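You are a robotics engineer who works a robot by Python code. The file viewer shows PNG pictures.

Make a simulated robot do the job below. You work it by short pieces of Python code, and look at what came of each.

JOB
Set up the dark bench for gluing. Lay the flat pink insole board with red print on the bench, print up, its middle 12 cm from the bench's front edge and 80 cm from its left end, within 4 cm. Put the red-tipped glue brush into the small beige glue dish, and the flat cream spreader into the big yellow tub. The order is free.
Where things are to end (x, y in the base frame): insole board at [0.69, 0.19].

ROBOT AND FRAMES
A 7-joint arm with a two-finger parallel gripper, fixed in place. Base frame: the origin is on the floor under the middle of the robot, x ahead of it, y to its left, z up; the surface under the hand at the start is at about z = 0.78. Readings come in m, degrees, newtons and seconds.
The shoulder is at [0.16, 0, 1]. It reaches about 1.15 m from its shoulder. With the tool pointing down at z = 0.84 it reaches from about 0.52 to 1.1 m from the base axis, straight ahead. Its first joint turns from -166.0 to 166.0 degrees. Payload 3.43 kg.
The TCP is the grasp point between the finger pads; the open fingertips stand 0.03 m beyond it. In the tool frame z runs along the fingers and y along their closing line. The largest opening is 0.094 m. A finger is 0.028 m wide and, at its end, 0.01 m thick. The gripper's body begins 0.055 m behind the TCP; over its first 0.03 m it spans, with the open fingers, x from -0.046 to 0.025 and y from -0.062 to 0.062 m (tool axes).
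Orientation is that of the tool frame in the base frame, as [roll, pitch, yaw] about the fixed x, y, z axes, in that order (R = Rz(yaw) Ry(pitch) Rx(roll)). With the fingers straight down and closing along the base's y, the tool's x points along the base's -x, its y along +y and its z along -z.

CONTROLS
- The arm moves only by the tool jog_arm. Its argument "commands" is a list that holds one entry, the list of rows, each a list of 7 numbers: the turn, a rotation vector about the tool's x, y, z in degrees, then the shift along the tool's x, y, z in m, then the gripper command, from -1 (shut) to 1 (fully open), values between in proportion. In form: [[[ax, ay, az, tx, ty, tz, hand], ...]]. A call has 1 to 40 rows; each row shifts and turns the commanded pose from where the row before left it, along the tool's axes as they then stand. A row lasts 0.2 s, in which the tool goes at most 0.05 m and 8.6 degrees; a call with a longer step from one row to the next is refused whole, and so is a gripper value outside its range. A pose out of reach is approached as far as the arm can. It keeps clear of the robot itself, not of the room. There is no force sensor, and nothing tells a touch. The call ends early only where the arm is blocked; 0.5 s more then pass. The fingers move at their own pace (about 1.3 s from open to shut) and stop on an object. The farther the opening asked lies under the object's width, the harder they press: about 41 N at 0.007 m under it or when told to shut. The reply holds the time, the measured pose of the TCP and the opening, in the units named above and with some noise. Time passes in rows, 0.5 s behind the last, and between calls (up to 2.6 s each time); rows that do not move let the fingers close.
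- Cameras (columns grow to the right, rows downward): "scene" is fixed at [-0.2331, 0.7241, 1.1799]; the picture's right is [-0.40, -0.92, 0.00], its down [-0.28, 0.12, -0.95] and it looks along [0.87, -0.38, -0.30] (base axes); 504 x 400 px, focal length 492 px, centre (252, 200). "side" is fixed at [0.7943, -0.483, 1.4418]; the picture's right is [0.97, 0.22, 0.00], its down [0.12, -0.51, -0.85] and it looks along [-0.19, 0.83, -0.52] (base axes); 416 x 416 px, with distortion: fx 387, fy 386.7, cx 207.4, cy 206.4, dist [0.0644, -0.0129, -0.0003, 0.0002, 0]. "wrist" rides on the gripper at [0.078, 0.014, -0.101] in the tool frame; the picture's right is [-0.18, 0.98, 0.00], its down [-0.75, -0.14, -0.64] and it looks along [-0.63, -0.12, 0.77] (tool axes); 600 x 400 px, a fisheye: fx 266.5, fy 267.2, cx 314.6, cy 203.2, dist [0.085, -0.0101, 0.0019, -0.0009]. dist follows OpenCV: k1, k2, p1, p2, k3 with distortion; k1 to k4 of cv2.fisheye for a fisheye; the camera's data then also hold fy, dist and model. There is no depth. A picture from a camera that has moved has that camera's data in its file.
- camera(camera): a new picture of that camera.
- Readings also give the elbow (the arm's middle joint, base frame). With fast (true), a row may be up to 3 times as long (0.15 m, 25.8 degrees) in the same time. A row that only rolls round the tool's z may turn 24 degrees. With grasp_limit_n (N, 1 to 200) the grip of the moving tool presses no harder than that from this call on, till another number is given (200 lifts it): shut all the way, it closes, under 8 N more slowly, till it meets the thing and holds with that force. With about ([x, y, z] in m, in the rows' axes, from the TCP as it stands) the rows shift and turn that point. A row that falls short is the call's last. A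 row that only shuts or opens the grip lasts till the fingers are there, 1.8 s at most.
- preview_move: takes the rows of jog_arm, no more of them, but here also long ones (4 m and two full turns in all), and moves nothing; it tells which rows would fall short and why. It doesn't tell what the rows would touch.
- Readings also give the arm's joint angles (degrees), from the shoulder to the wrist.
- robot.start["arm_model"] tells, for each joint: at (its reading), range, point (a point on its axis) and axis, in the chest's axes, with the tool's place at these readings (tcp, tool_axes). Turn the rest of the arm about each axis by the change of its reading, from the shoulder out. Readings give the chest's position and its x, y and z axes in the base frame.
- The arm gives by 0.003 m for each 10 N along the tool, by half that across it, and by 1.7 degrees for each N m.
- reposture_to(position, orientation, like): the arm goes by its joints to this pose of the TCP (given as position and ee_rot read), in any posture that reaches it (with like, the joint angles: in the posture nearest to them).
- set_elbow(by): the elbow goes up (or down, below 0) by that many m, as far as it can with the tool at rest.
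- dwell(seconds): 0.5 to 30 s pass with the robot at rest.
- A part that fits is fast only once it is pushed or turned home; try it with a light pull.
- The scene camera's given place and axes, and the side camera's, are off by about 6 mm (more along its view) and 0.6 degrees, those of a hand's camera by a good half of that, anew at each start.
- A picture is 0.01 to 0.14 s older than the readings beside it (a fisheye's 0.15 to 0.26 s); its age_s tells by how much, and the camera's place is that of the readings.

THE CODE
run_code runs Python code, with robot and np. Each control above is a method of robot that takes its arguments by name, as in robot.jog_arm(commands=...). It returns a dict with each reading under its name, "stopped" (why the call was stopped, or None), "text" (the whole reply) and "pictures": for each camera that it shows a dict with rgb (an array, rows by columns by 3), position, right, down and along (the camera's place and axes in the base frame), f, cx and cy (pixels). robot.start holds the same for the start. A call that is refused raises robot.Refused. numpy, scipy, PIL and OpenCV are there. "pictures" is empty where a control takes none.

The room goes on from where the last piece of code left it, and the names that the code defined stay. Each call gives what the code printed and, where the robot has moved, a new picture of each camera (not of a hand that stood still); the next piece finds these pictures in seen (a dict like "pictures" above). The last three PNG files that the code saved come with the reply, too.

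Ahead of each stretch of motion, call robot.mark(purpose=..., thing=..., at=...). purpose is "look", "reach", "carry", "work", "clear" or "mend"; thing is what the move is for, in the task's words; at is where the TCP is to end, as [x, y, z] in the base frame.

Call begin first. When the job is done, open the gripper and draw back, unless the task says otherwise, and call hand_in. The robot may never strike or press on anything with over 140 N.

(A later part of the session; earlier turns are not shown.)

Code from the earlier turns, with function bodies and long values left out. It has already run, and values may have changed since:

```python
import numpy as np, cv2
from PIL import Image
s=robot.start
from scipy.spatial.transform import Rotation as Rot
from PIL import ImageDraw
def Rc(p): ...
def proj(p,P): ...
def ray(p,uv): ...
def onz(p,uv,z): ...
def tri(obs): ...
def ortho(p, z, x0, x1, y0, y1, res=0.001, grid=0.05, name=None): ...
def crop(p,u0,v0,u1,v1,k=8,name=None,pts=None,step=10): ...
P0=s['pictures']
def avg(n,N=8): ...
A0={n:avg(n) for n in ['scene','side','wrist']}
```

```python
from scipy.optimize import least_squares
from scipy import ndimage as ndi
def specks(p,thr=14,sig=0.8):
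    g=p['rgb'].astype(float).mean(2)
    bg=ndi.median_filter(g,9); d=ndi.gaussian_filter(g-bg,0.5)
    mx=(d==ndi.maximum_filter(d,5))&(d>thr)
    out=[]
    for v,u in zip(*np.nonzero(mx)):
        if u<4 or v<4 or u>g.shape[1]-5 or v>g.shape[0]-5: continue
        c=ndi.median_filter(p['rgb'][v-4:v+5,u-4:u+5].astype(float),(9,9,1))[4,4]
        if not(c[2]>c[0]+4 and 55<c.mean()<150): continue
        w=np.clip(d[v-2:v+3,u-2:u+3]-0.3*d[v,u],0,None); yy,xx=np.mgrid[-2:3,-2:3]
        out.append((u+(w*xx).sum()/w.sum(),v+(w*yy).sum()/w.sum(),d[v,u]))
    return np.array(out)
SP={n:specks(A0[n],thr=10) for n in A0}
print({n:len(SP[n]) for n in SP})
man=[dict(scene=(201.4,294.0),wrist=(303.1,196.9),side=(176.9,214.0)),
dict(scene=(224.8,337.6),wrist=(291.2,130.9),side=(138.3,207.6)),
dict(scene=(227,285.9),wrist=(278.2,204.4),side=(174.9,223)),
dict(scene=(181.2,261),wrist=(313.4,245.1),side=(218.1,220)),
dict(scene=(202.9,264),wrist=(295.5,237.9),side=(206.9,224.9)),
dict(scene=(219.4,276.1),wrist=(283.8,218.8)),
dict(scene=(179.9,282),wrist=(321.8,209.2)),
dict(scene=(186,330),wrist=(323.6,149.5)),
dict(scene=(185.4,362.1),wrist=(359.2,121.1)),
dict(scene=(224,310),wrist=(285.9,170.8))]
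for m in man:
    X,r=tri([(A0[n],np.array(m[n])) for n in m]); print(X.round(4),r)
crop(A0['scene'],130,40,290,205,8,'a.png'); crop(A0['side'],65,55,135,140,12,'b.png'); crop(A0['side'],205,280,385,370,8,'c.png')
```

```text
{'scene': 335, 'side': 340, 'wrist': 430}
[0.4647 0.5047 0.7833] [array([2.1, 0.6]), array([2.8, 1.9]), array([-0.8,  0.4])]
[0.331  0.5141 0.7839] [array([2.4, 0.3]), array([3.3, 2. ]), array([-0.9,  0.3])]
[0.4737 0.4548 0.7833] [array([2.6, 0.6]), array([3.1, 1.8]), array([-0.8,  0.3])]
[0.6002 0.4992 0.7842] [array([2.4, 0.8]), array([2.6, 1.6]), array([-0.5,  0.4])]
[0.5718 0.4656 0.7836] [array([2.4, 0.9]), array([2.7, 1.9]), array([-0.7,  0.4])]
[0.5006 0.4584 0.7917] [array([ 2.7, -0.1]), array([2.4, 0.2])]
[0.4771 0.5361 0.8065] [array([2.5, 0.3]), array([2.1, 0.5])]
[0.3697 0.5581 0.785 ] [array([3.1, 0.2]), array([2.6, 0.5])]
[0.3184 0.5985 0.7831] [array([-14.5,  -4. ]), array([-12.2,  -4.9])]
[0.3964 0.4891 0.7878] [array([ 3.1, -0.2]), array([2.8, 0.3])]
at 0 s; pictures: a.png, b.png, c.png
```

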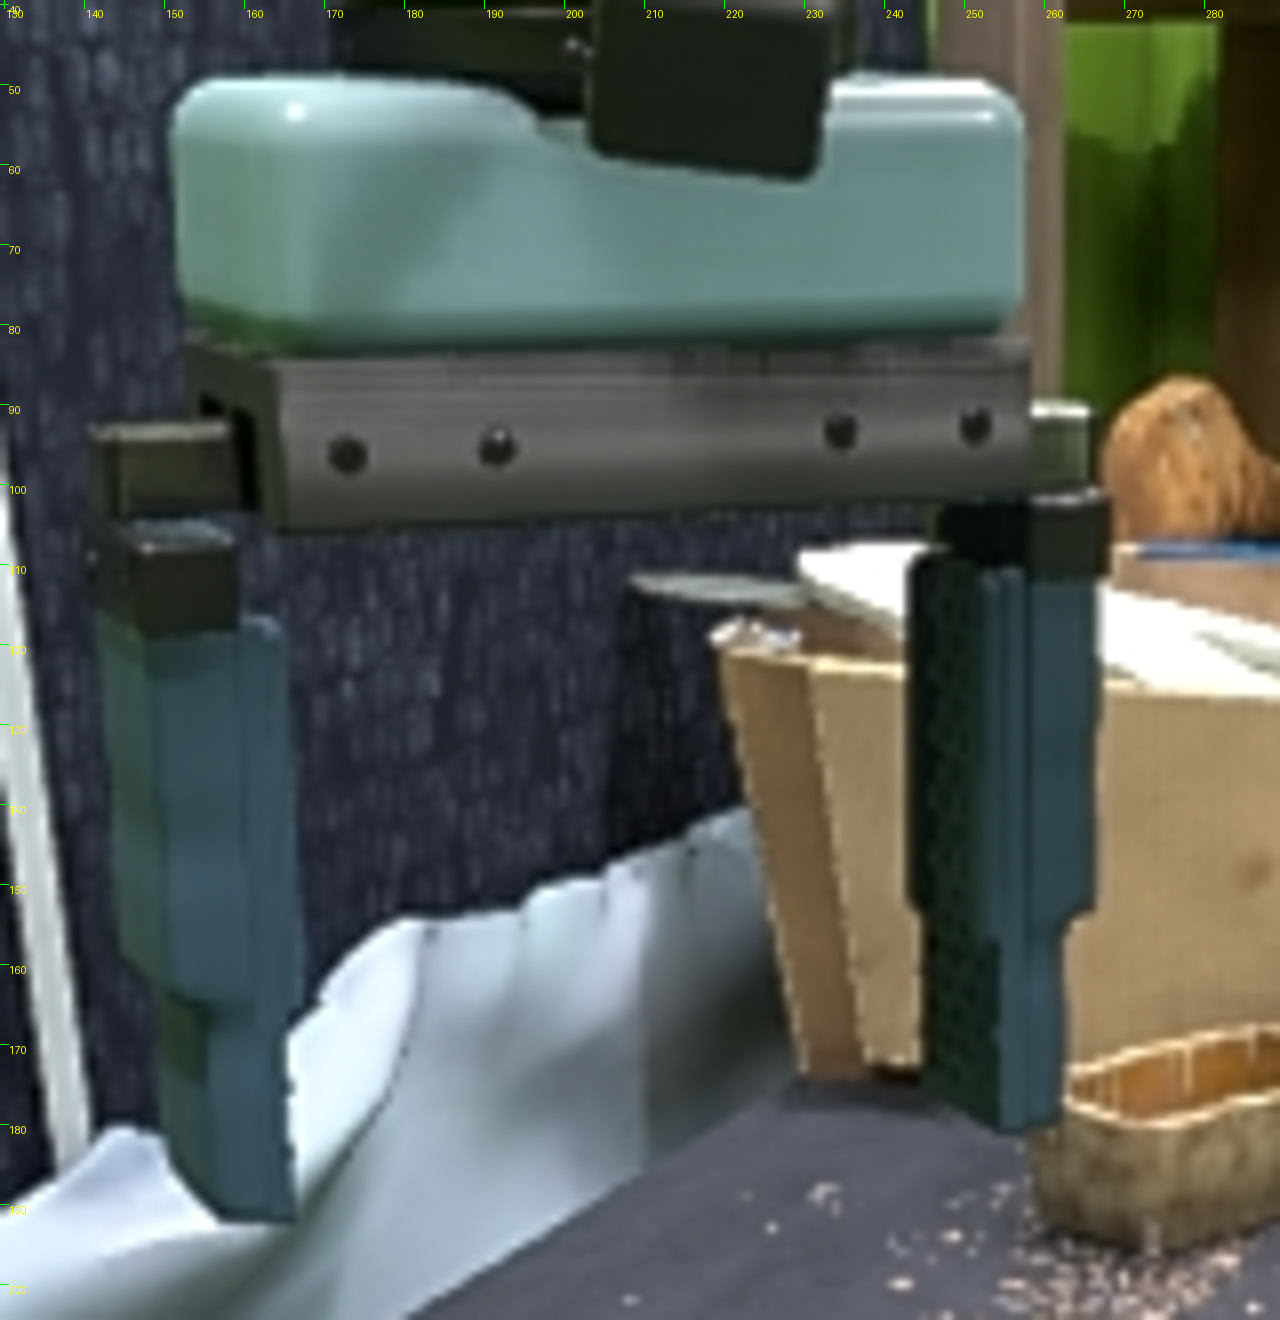

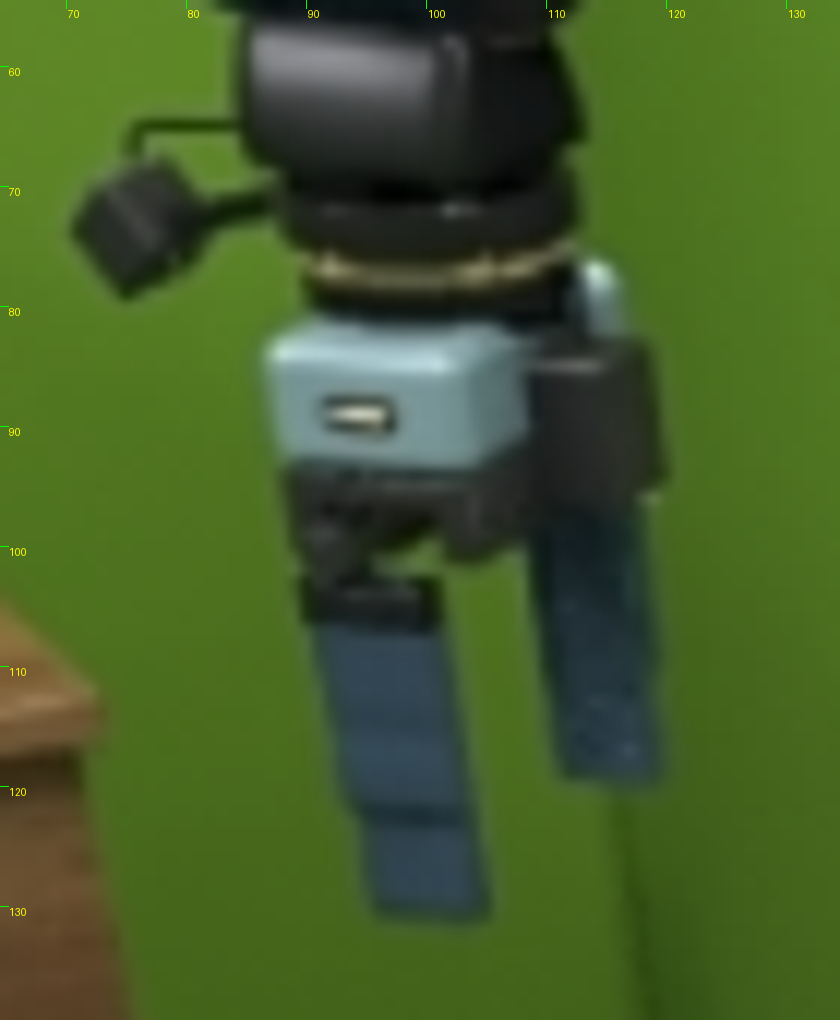

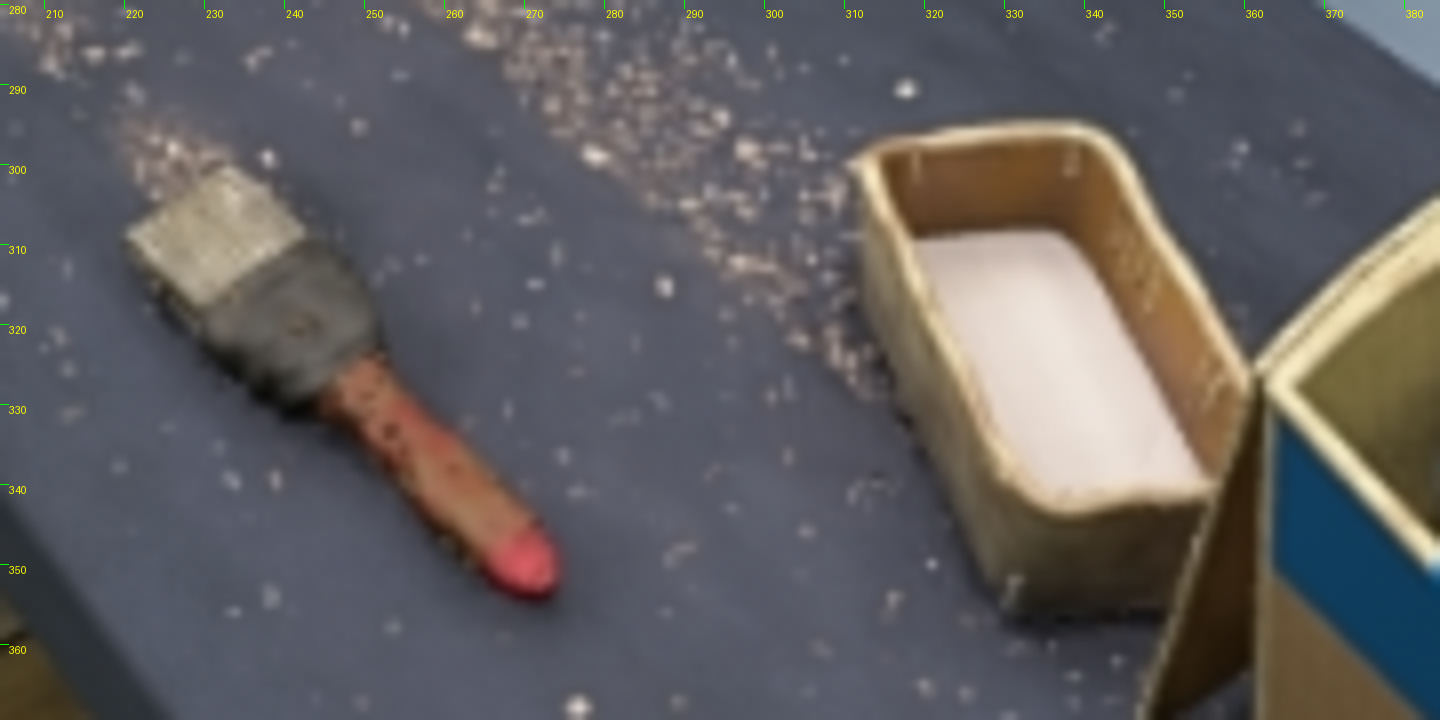

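```python
crop(A0['wrist'],170,140,260,230,10,'a.png'); crop(A0['wrist'],370,110,460,220,10,'b.png'); crop(A0['wrist'],130,240,490,320,4,'c.png')
```

```text
at 0 s; pictures: a.png, b.png, c.png
```

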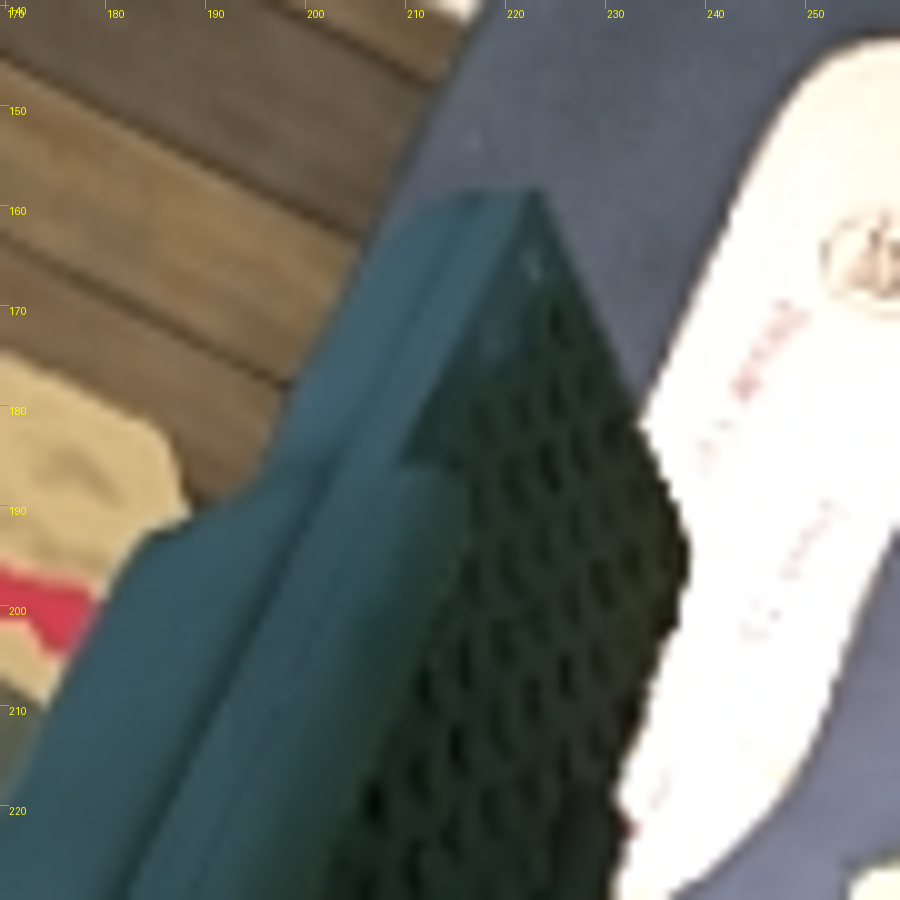

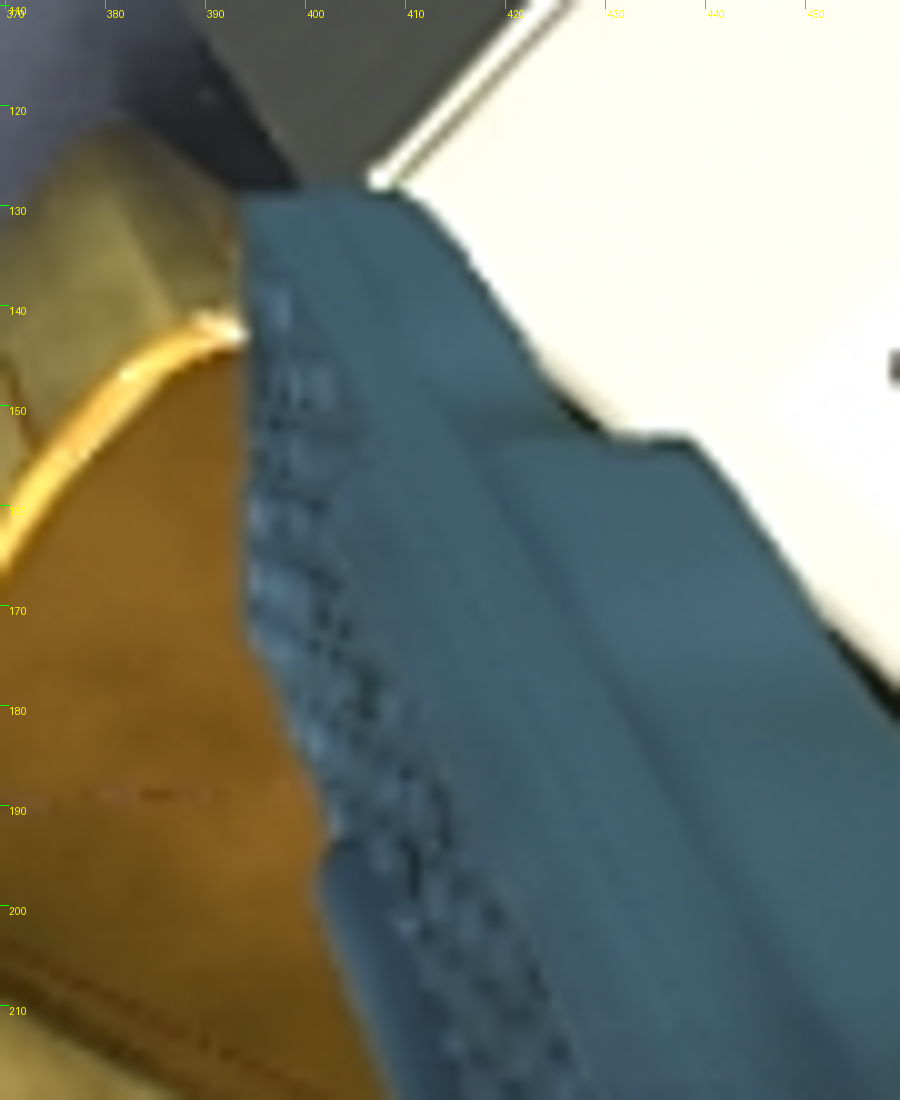

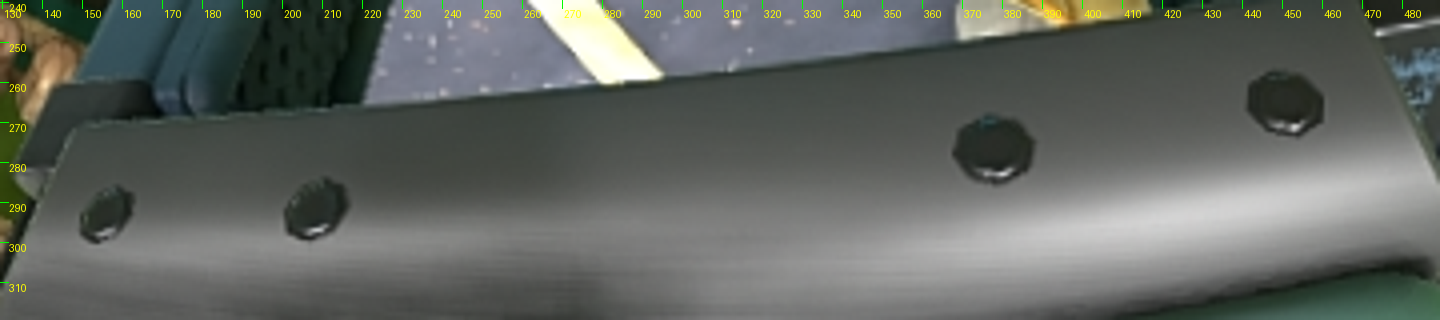

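```python
def pose_of(r): return np.array(r['position'],float), Rot.from_euler('xyz',r['ee_rot'],degrees=True).as_matrix()
T0=pose_of(s)
def corr(p,d):
    q=dict(p); R=Rc(p); q['position']=p['position']+R.T@d[:3]
    R2=Rot.from_rotvec(d[3:]).as_matrix()@R
    U,_,Vt=np.linalg.svd(R2); R2=U@Vt
    q['right'],q['down'],q['along']=R2; return q
VIEWS={'scene':('scene',A0['scene'],T0),'side':('side',A0['side'],T0),'wrist':('wrist',A0['wrist'],T0)}
# tool points as function of params g=[w/2, screw x, screw z, y1, y2, tip z]
def toolpts(g):
    w,sx,sz,y1,y2,tz=g
    return dict(pin=(w,.047,tz),pif=(-w,.047,tz),min=(w,-.047,tz),mif=(-w,-.047,tz),
      mon=(w,-.057,tz),mof=(-w,-.057,tz),s1=(sx,y2,sz),s2=(sx,y1,sz),s3=(sx,-y1,sz),s4=(sx,-y2,sz))
TOBS=[('scene','pin',(166.5,192.3),.7),('scene','min',(254.5,181.4),.7),('scene','mif',(244.6,176.4),.7),
('side','mon',(95.3,131.2),.7),('side','mof',(105.5,131.4),.7),('side','pin',(111,119.7),.7),('side','pif',(119.9,120.2),.7),
('wrist','min',(223.3,158.2),.7),('wrist','mif',(238.8,195.0),1),('wrist','pin',(393.2,128.8),.7),('wrist','pif',(394,172),1.5),
('scene','s1',(173,96.5),.5),('scene','s2',(191.6,95.6),.5),('scene','s3',(234.6,93.5),.5),('scene','s4',(251.5,92.8),.5),
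('wrist','s1',(450.8,265.2),1),('wrist','s2',(378,276.9),1),('wrist','s3',(208.4,291.7),1),('wrist','s4',(156,293),1)]
CI={'scene':0,'side':1,'wrist':2}
def bundle(matches,x0=None,verbose=True):
    def cams(x): return {k:corr(v[1],x[6*CI[v[0]]:6*CI[v[0]]+6]) for k,v in VIEWS.items()}
    def res(x):
        C=cams(x); r=[]; z=x[18]
        for i,sc in enumerate([1,1,.55]):
            r+=list(x[6*i:6*i+3]/(np.array([.004,.004,.007])*sc))+list(x[6*i+3:6*i+6]/(np.radians(.45)*sc))
        r+=[(z-.78)/.01,(x[19]-.013)/.002,(x[24]-.03)/.0007]
        tp=toolpts(x[19:25])
        for v,k,uv,sg in TOBS:
            T=VIEWS[v][2]; r+=list((proj(C[v],T[0]+T[1]@np.array(tp[k]))[0]-uv)/sg)
        XY=x[25:].reshape(-1,2)
        for v in VIEWS:
            idx=[i for i,m in enumerate(matches) if v in m]
            if idx:
                uv=proj(C[v],np.c_[XY[idx],np.full(len(idx),z)])
                r+=list(((uv-np.array([matches[i][v] for i in idx]))/.5).ravel())
        return np.array(r)
    xi=np.r_[np.zeros(18),.78,.013,.02,-.06,.025,.045,.03] if x0 is None else x0[:25]
    C=cams(xi)
    XY=[np.mean([onz(C[v],m[v],xi[18])[:2] for v in m],0) for m in matches]
    o=least_squares(res,np.r_[xi,np.ravel(XY)],loss='soft_l1',f_scale=1.5,x_scale=0.003)
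    x=o.x; cov=np.linalg.inv(o.jac.T@o.jac); sd=np.sqrt(np.diag(cov))
    if verbose:
        for n,i in CI.items(): print(n,(x[6*i:6*i+3]*1000).round(1),np.degrees(x[6*i+3:6*i+6]).round(2))
        print('z',x[18].round(4),'+-',sd[18].round(4),'g',x[19:25].round(4),'rms',np.sqrt(np.mean(o.fun**2)).round(2),len(matches))
    return x,cams(x),o
man2=[m for i,m in enumerate(man) if i!=8]
X,C,o=bundle(man2); print(o.fun.round(1))
def automatch(C,z,tol=0.004):
    W={v:np.array([onz(C[v],u[:2],z)[:2] for u in SP[v]]) for v in SP}
    from scipy.spatial import cKDTree
    iso={}
    for v in W:
        t=cKDTree(W[v]); d,_=t.query(W[v],2); iso[v]=d[:,1]>0.009
    keys=list(W); parent={}
    def find(a):
        while parent.setdefault(a,a)!=a: a=parent[a]
        return a
    for i,a in enumerate(keys):
        for b in keys[i+1:]:
            d,j=cKDTree(W[b]).query(W[a])
            for k in np.nonzero(d<tol)[0]:
                if iso[a][k] and iso[b][j[k]]: parent[find((a,k))]=find((b,j[k]))
    G={}
    for n in list(parent): G.setdefault(find(n),[]).append(n)
    return [{v:SP[v][k][:2] for v,k in g} for g in G.values() if len(g)>1 and len(set(v for v,k in g))==len(g)]
for it in range(3):
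    M=automatch(C,X[18]); X,C,o=bundle(M+man2,X)
```

```text
scene [ 3.4 -1.5  4.2] [ 0.45 -0.19  0.1 ]
side [-2.   0.1  3.5] [ 0.07  0.33 -0.05]
wrist [ 0.8 -3.1  2.4] [ 0.14 -0.25  0.01]
z 0.7828 +- 0.0018 g [ 0.0136  0.0238 -0.063   0.0214  0.039   0.0298] rms 1.13 9
[ 0.8 -0.4  0.6  1.  -0.4  0.2 -0.5  0.   0.5  0.2  0.7 -0.1  0.3 -1.4
  0.6  0.6 -1.   0.   0.3  0.3 -0.3  0.3 -0.3 -0.2  0.2 -0.5 -1.6  1.
 -0.4 -1.2  0.5  0.6 -0.2 -0.6  0.1  0.4 -0.7  1.  -0.2 -0.1  0.1 -0.1
 -0.4 -0.  -0.2  0.  -0.   0.2  0.4  0.1  0.3 -0.1 -0.3 -0.2 -0.2 -0.2
  0.4 -0.   0.5 -0.3 -0.1  0.3  0.4  0.7 -0.3  0.2 -0.2  0.2 -0.2 -0.1
  0.3 -1.2 10.2 -0.1 -0.7  0.3 -0.4 -0.3  0.   0.8  0.3 -0.  -0.4  0.
  0.3 -0.6 -0.1 -0.2  0.   0.1 -0.   0.6 -0.   0.3 -0.2  0.3  0.4 -0.1
  0.2 -2.5  1.1 -0.  -0.4  0.4 -0.2]
scene [ 3.2 -2.1  4.4] [ 0.49 -0.21  0.11]
side [-2.9  1.8  6. ] [ 0.    0.29 -0.11]
wrist [ 0.8 -2.9  2.2] [ 0.09 -0.24  0.06]
z 0.7824 +- 0.0015 g [ 0.0136  0.0238 -0.0632  0.0214  0.039   0.0298] rms 0.68 90
scene [ 3.3 -2.1  4.3] [ 0.49 -0.2   0.12]
side [-3.2  2.3  6.4] [-0.02  0.28 -0.12]
wrist [ 0.7 -2.9  2.2] [ 0.09 -0.25  0.07]
z 0.7824 +- 0.0015 g [ 0.0136  0.0238 -0.0632  0.0214  0.039   0.0298] rms 0.67 94
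scene [ 3.3 -2.1  4.3] [ 0.49 -0.2   0.12]
side [-3.2  2.3  6.4] [-0.02  0.28 -0.12]
wrist [ 0.7 -2.9  2.2] [ 0.09 -0.25  0.07]
z 0.7824 +- 0.0015 g [ 0.0136  0.0238 -0.0632  0.0214  0.039   0.0298] rms 0.67 94
at 0 s; pictures: none, as the robot has not moved
```

```python
ZB=X[18]
ortho(C['side'],ZB+.002,0.3,0.8,0.25,0.55,res=0.0004,name='a.png'); ortho(C['scene'],ZB+.002,0.3,0.8,0.25,0.55,res=0.0004,name='b.png')
crop(A0['scene'],250,150,345,230,14,'c.png')
```

```text
at 0 s; pictures: a.png, b.png, c.png
```

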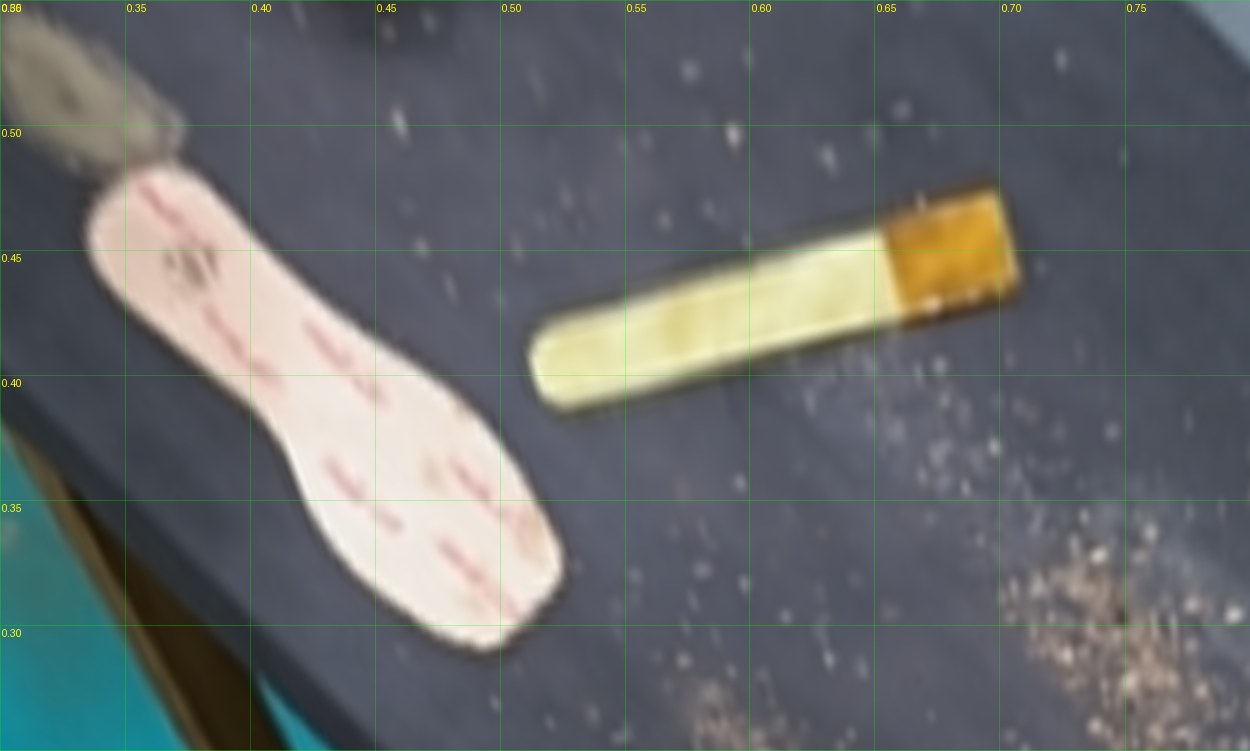

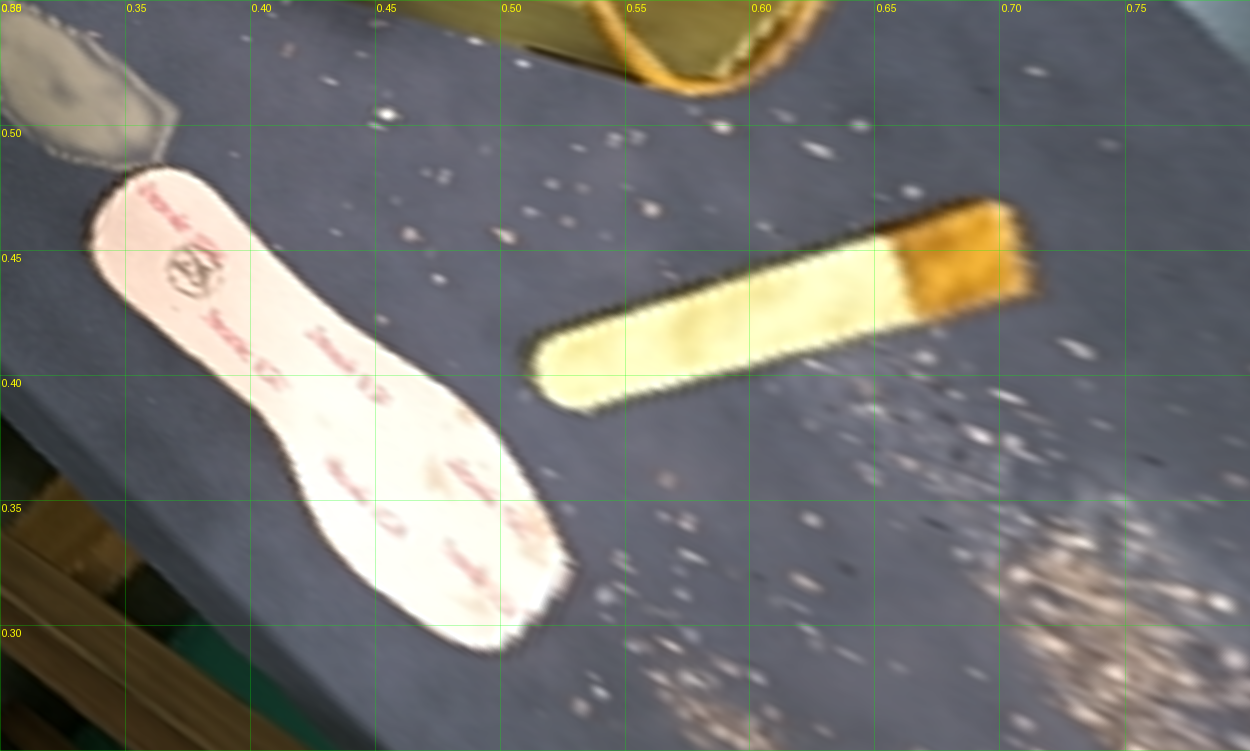

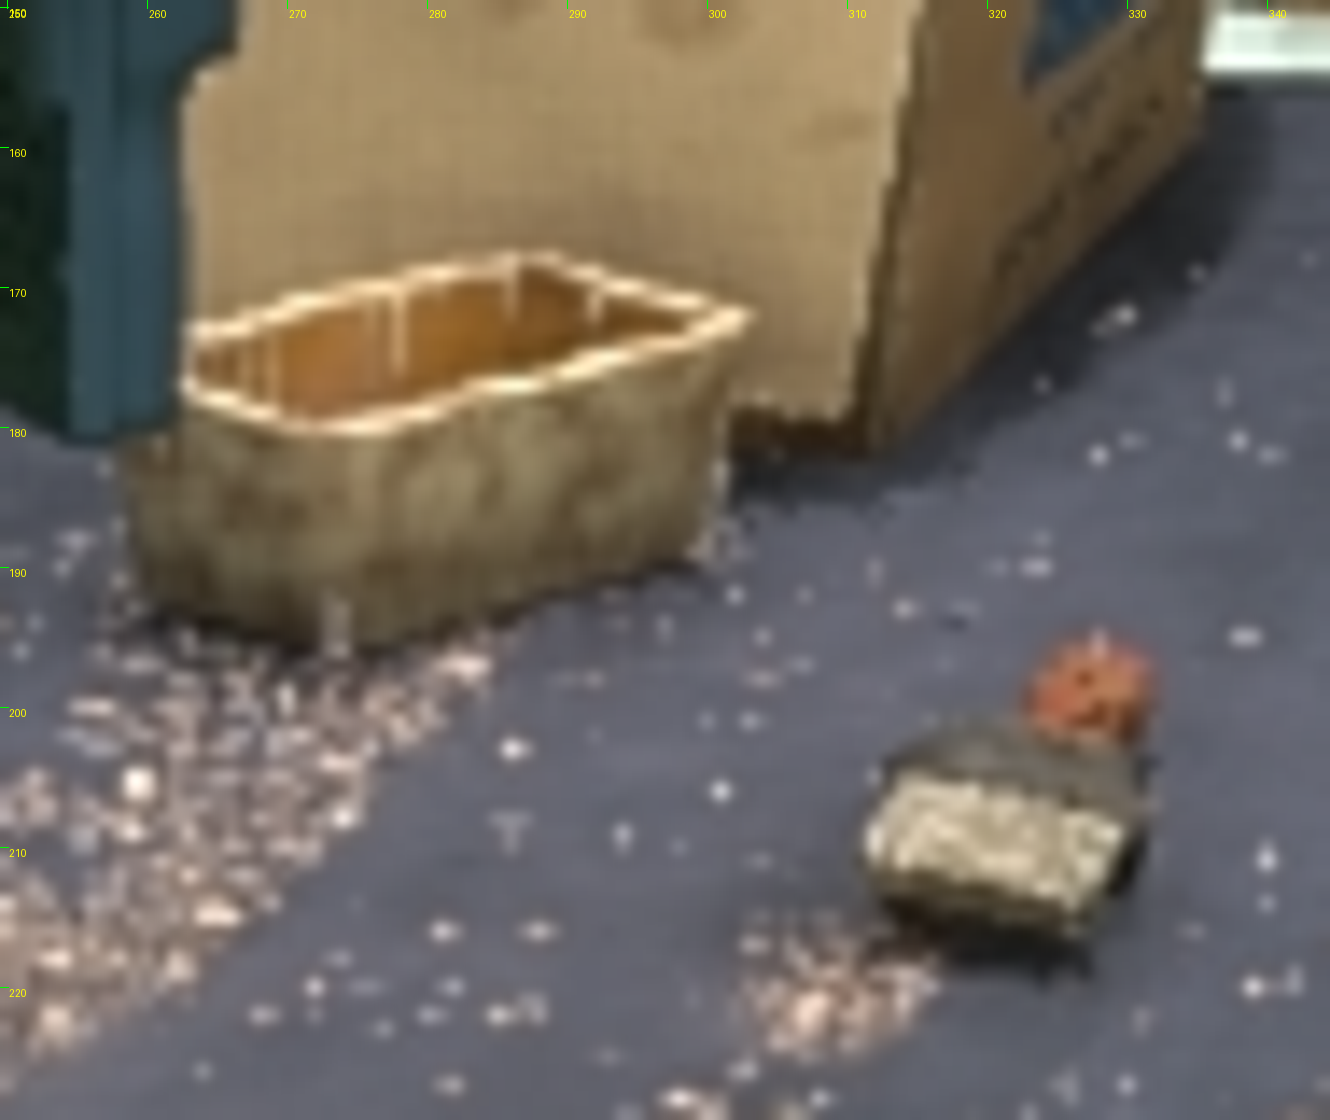

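```python
def t2(a,b,w=None):
    ob=[(C['scene'],np.array(a,float)),(C['side'],np.array(b,float))] if a is not None else [(C['side'],np.array(b,float))]
    if w is not None: ob.append((C['wrist'],np.array(w,float)))
    Xp,r=tri(ob); return Xp.round(4),r
print('brush bristle corner near', t2((326.5,213.8),(220.3,308.8)))
print('brush bristle corner far', t2((311.3,210.3),(232,300.5)))
print('ferrule near', t2((330,208.5),(229.5,318)))
print('ferrule far', t2((314,204.5),(242.5,309)))
print('red tip', t2((328,198),(271,350)))
print('dish corner -x +y', t2((272,180),(312.5,299.5)))
print('dish corner -x -y', t2((302.5,172),(333.5,342.5)))
print('dish corner +x -y', t2((287,168),(364,339)))
crop(A0['side'],120,125,255,210,10,'a.png'); crop(A0['scene'],0,160,185,400,6,'b.png'); crop(A0['side'],300,270,416,416,8,'c.png')
```

```text
brush bristle corner near (array([0.6748, 0.1288, 0.7964]), [array([0.1, 0.1]), array([ 0.1, -0.1])])
brush bristle corner far (array([0.6968, 0.1557, 0.8011]), [array([0.4, 0.3]), array([ 0.4, -0.4])])
ferrule near (array([0.6993, 0.1046, 0.7986]), [array([-0.1, -0.1]), array([-0.1,  0.1])])
ferrule far (array([0.7238, 0.1328, 0.8039]), [array([0.3, 0.2]), array([ 0.3, -0.3])])
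red tip (array([0.7929, 0.0505, 0.7898]), [array([-0.1, -0.1]), array([-0.1,  0.1])])
dish corner -x +y (array([0.8695, 0.1719, 0.8296]), [array([0.7, 0.7]), array([ 0.7, -0.9])])
dish corner -x -y (array([0.9063, 0.0622, 0.8316]), [array([0.2, 0.2]), array([ 0.3, -0.4])])
dish corner +x -y (array([0.9614, 0.0821, 0.8327]), [array([-0.1, -0.1]), array([-0.1,  0.1])])
at 0 s; pictures: a.png, b.png, c.png
```

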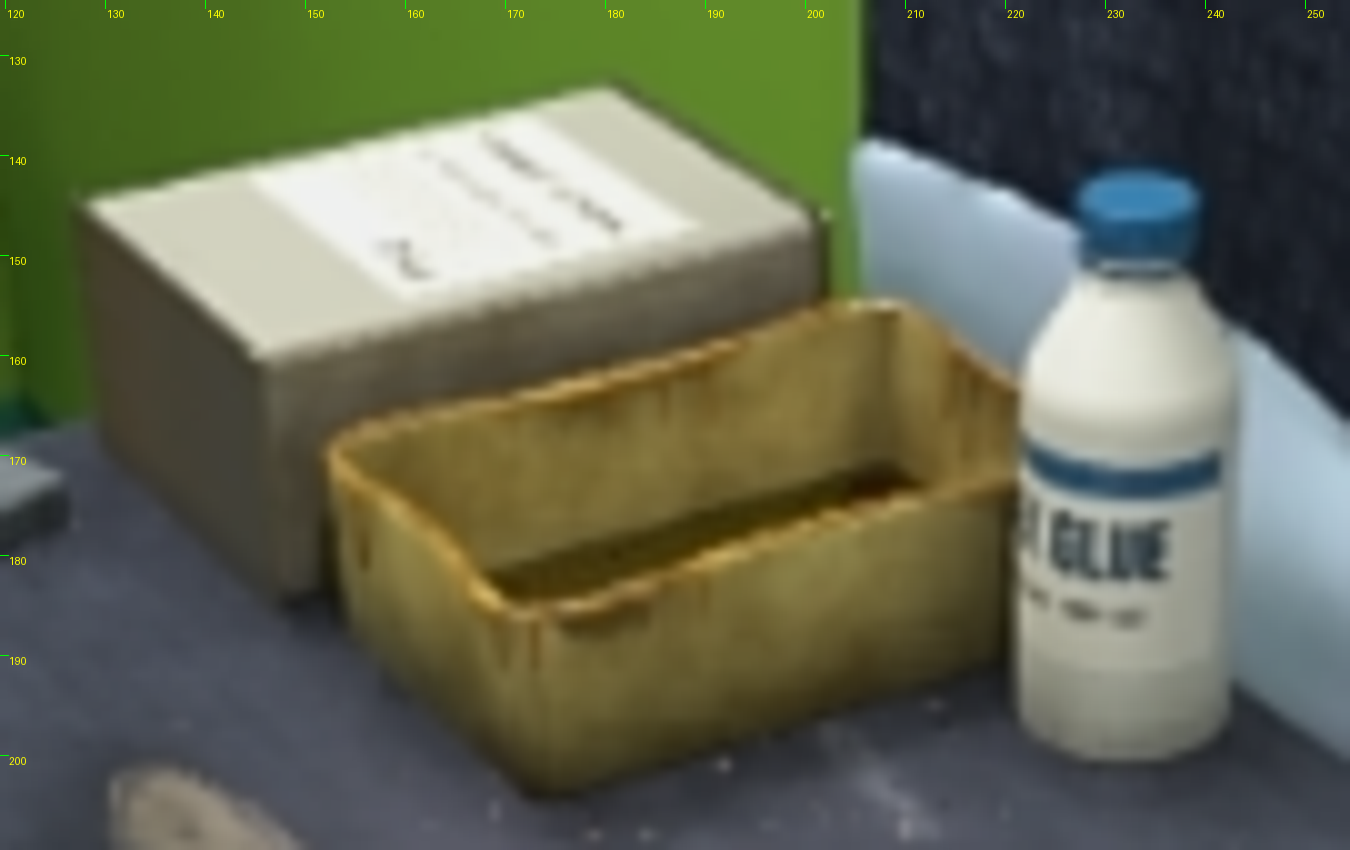

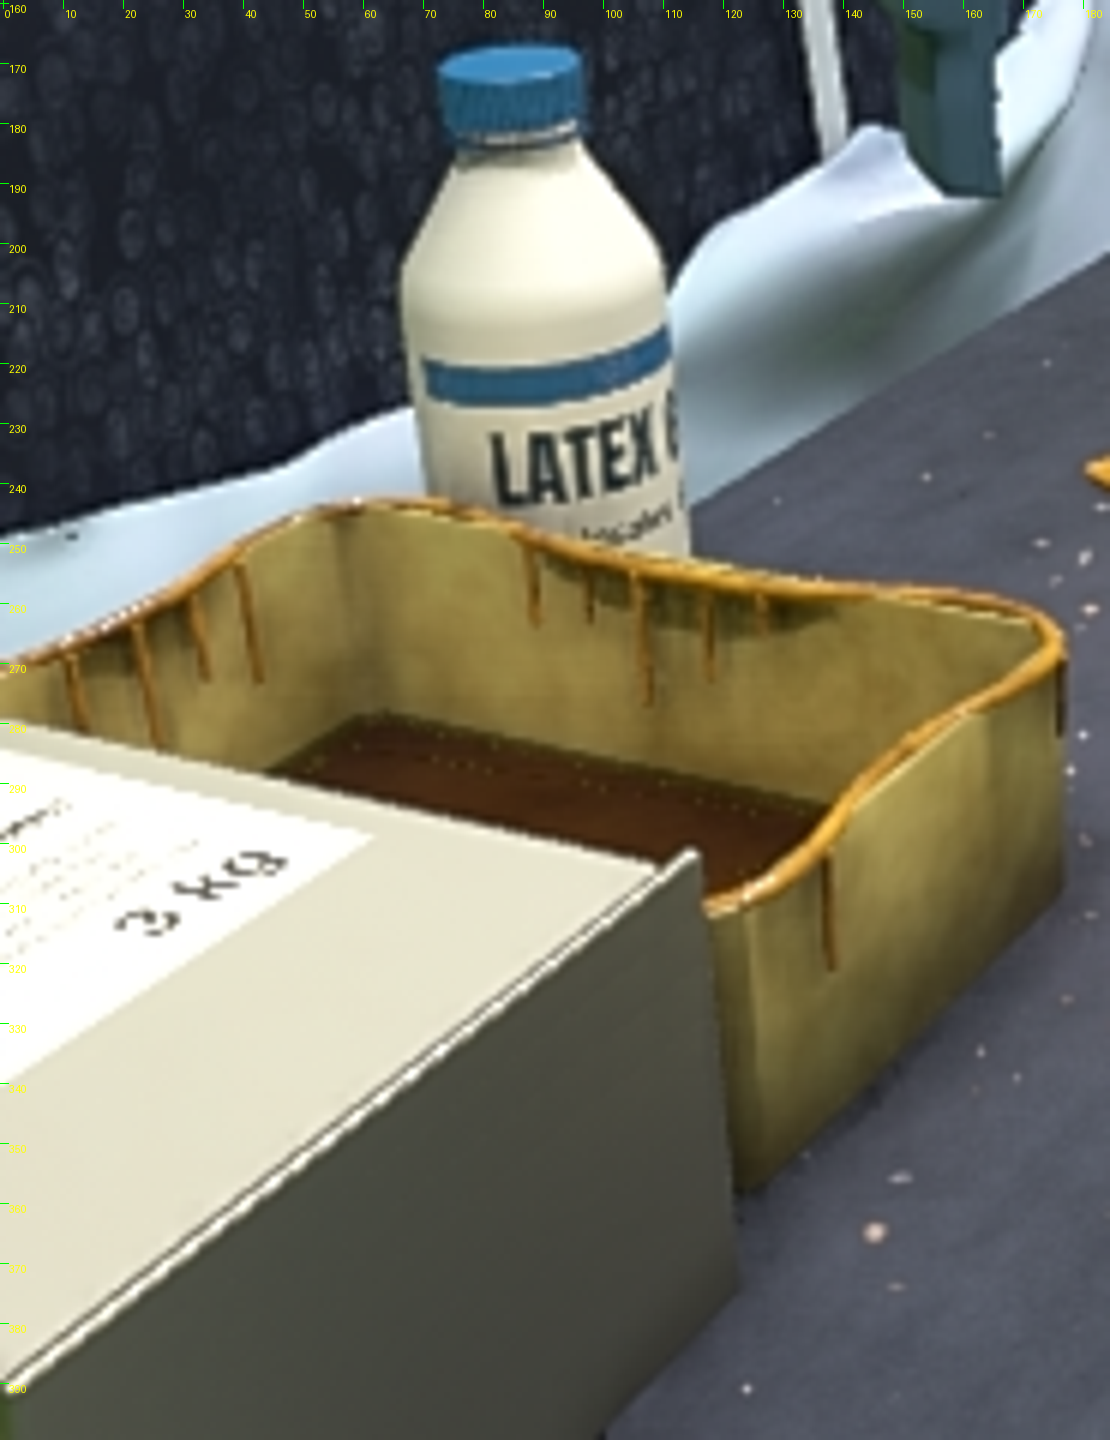

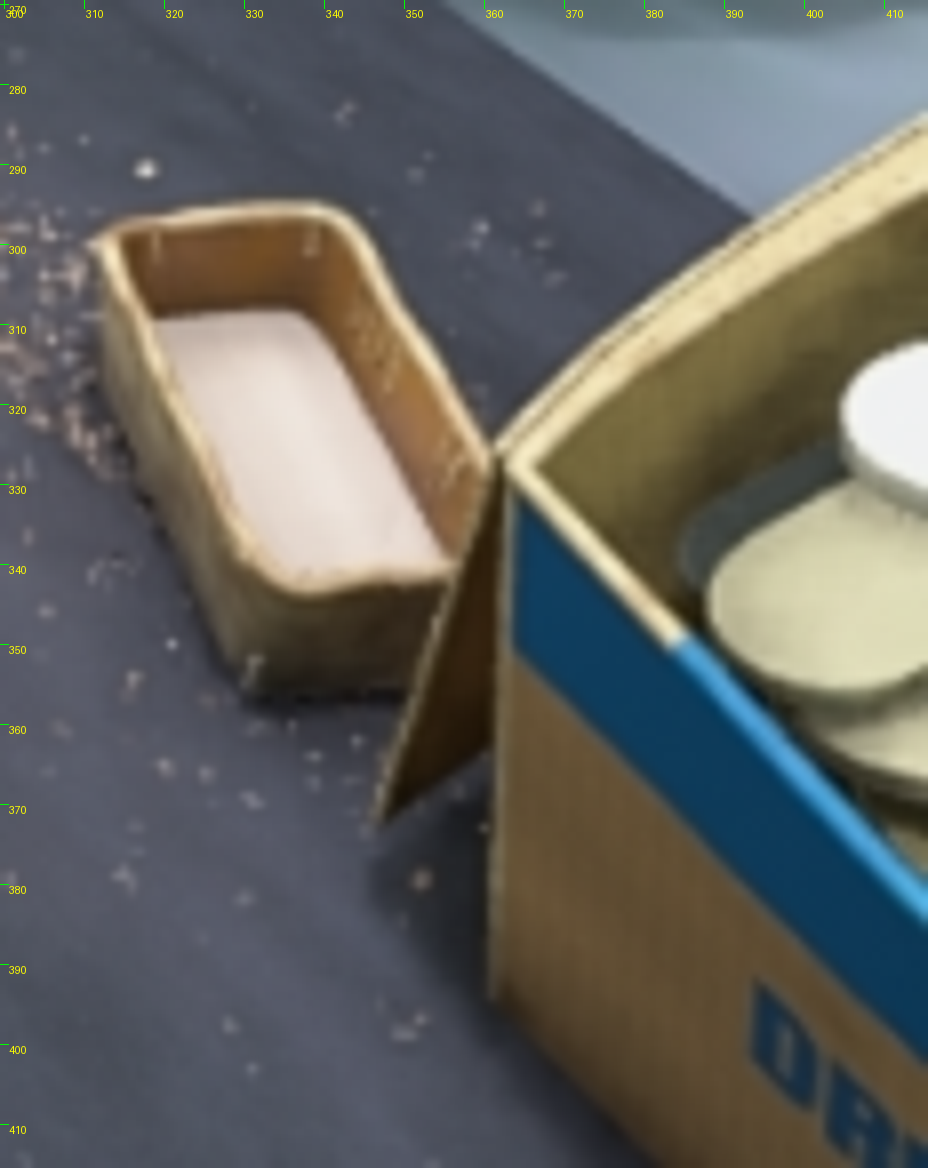

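```python
print('tub near corner', t2((175,266),(171,186),(329,210)))
print('tub left corner', t2((120,310.5),(152.8,169.5),(390,142.5)))
print('bottle top', t2((84.5,169.5),(233.3,144)))
print('box corner', t2((114,302),(145.5,160),(407,127)))
print('carton top corner', t2((319,128),(363,328)))
print('carton flap bottom', t2((310,179),(346.5,372)))
print('carton bottom corner', t2((312,182),(361,394)))
print('tub glue corner', t2((60,278.5),(227,180)), onz(C['scene'],(60,278.5),0.80), onz(C['side'],(208,171),0.80))
a=ortho(C['side'],0.858,0.28,0.68,0.5,0.9,res=0.0006); b=ortho(C['scene'],0.858,0.28,0.68,0.5,0.9,res=0.0006)
Image.fromarray(np.hstack([a,b])).save('a.png')
a=ortho(C['side'],0.831,0.82,1.05,0.0,0.25,res=0.0003,grid=0.02); b=ortho(C['scene'],0.831,0.82,1.05,0.0,0.25,res=0.0003,grid=0.02)
Image.fromarray(np.hstack([a,b])).save('b.png')
ortho(C['side'],0.794,0.64,0.84,0.0,0.2,res=0.0002,grid=0.02,name='c.png')
```

```text
tub near corner (array([0.4299, 0.5517, 0.8559]), [array([ 0.2, -0.6]), array([ 0.6, -0.3]), array([-0.6, -1.6])])
tub left corner (array([0.3317, 0.649 , 0.8561]), [array([ 0.6, -0.1]), array([0.1, 0. ]), array([ 0.6, -0.1])])
bottle top (array([0.6072, 0.652 , 0.9724]), [array([-0.1, -0.1]), array([-0. ,  0.1])])
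box corner (array([0.3012, 0.6612, 0.8844]), [array([-1.4,  1.9]), array([-0.5, -0.3]), array([-1.2,  2.2])])
carton top corner (array([9.310e-01, 9.000e-04, 9.448e-01]), [array([0.1, 0.1]), array([ 0.2, -0.3])])
carton flap bottom (array([0.9304, 0.0245, 0.8023]), [array([-0.2, -0.2]), array([-0.2,  0.3])])
carton bottom corner (array([9.565e-01, 9.000e-04, 7.833e-01]), [array([0., 0.]), array([ 0.1, -0.1])])
tub glue corner (array([0.576 , 0.7147, 0.8042]), [array([-2.5, -3. ]), array([-0.9,  1.6])]) [0.57159085 0.71164035 0.8       ] [0.49258472 0.79187548 0.8       ]
at 0 s; pictures: a.png, b.png, c.png
```

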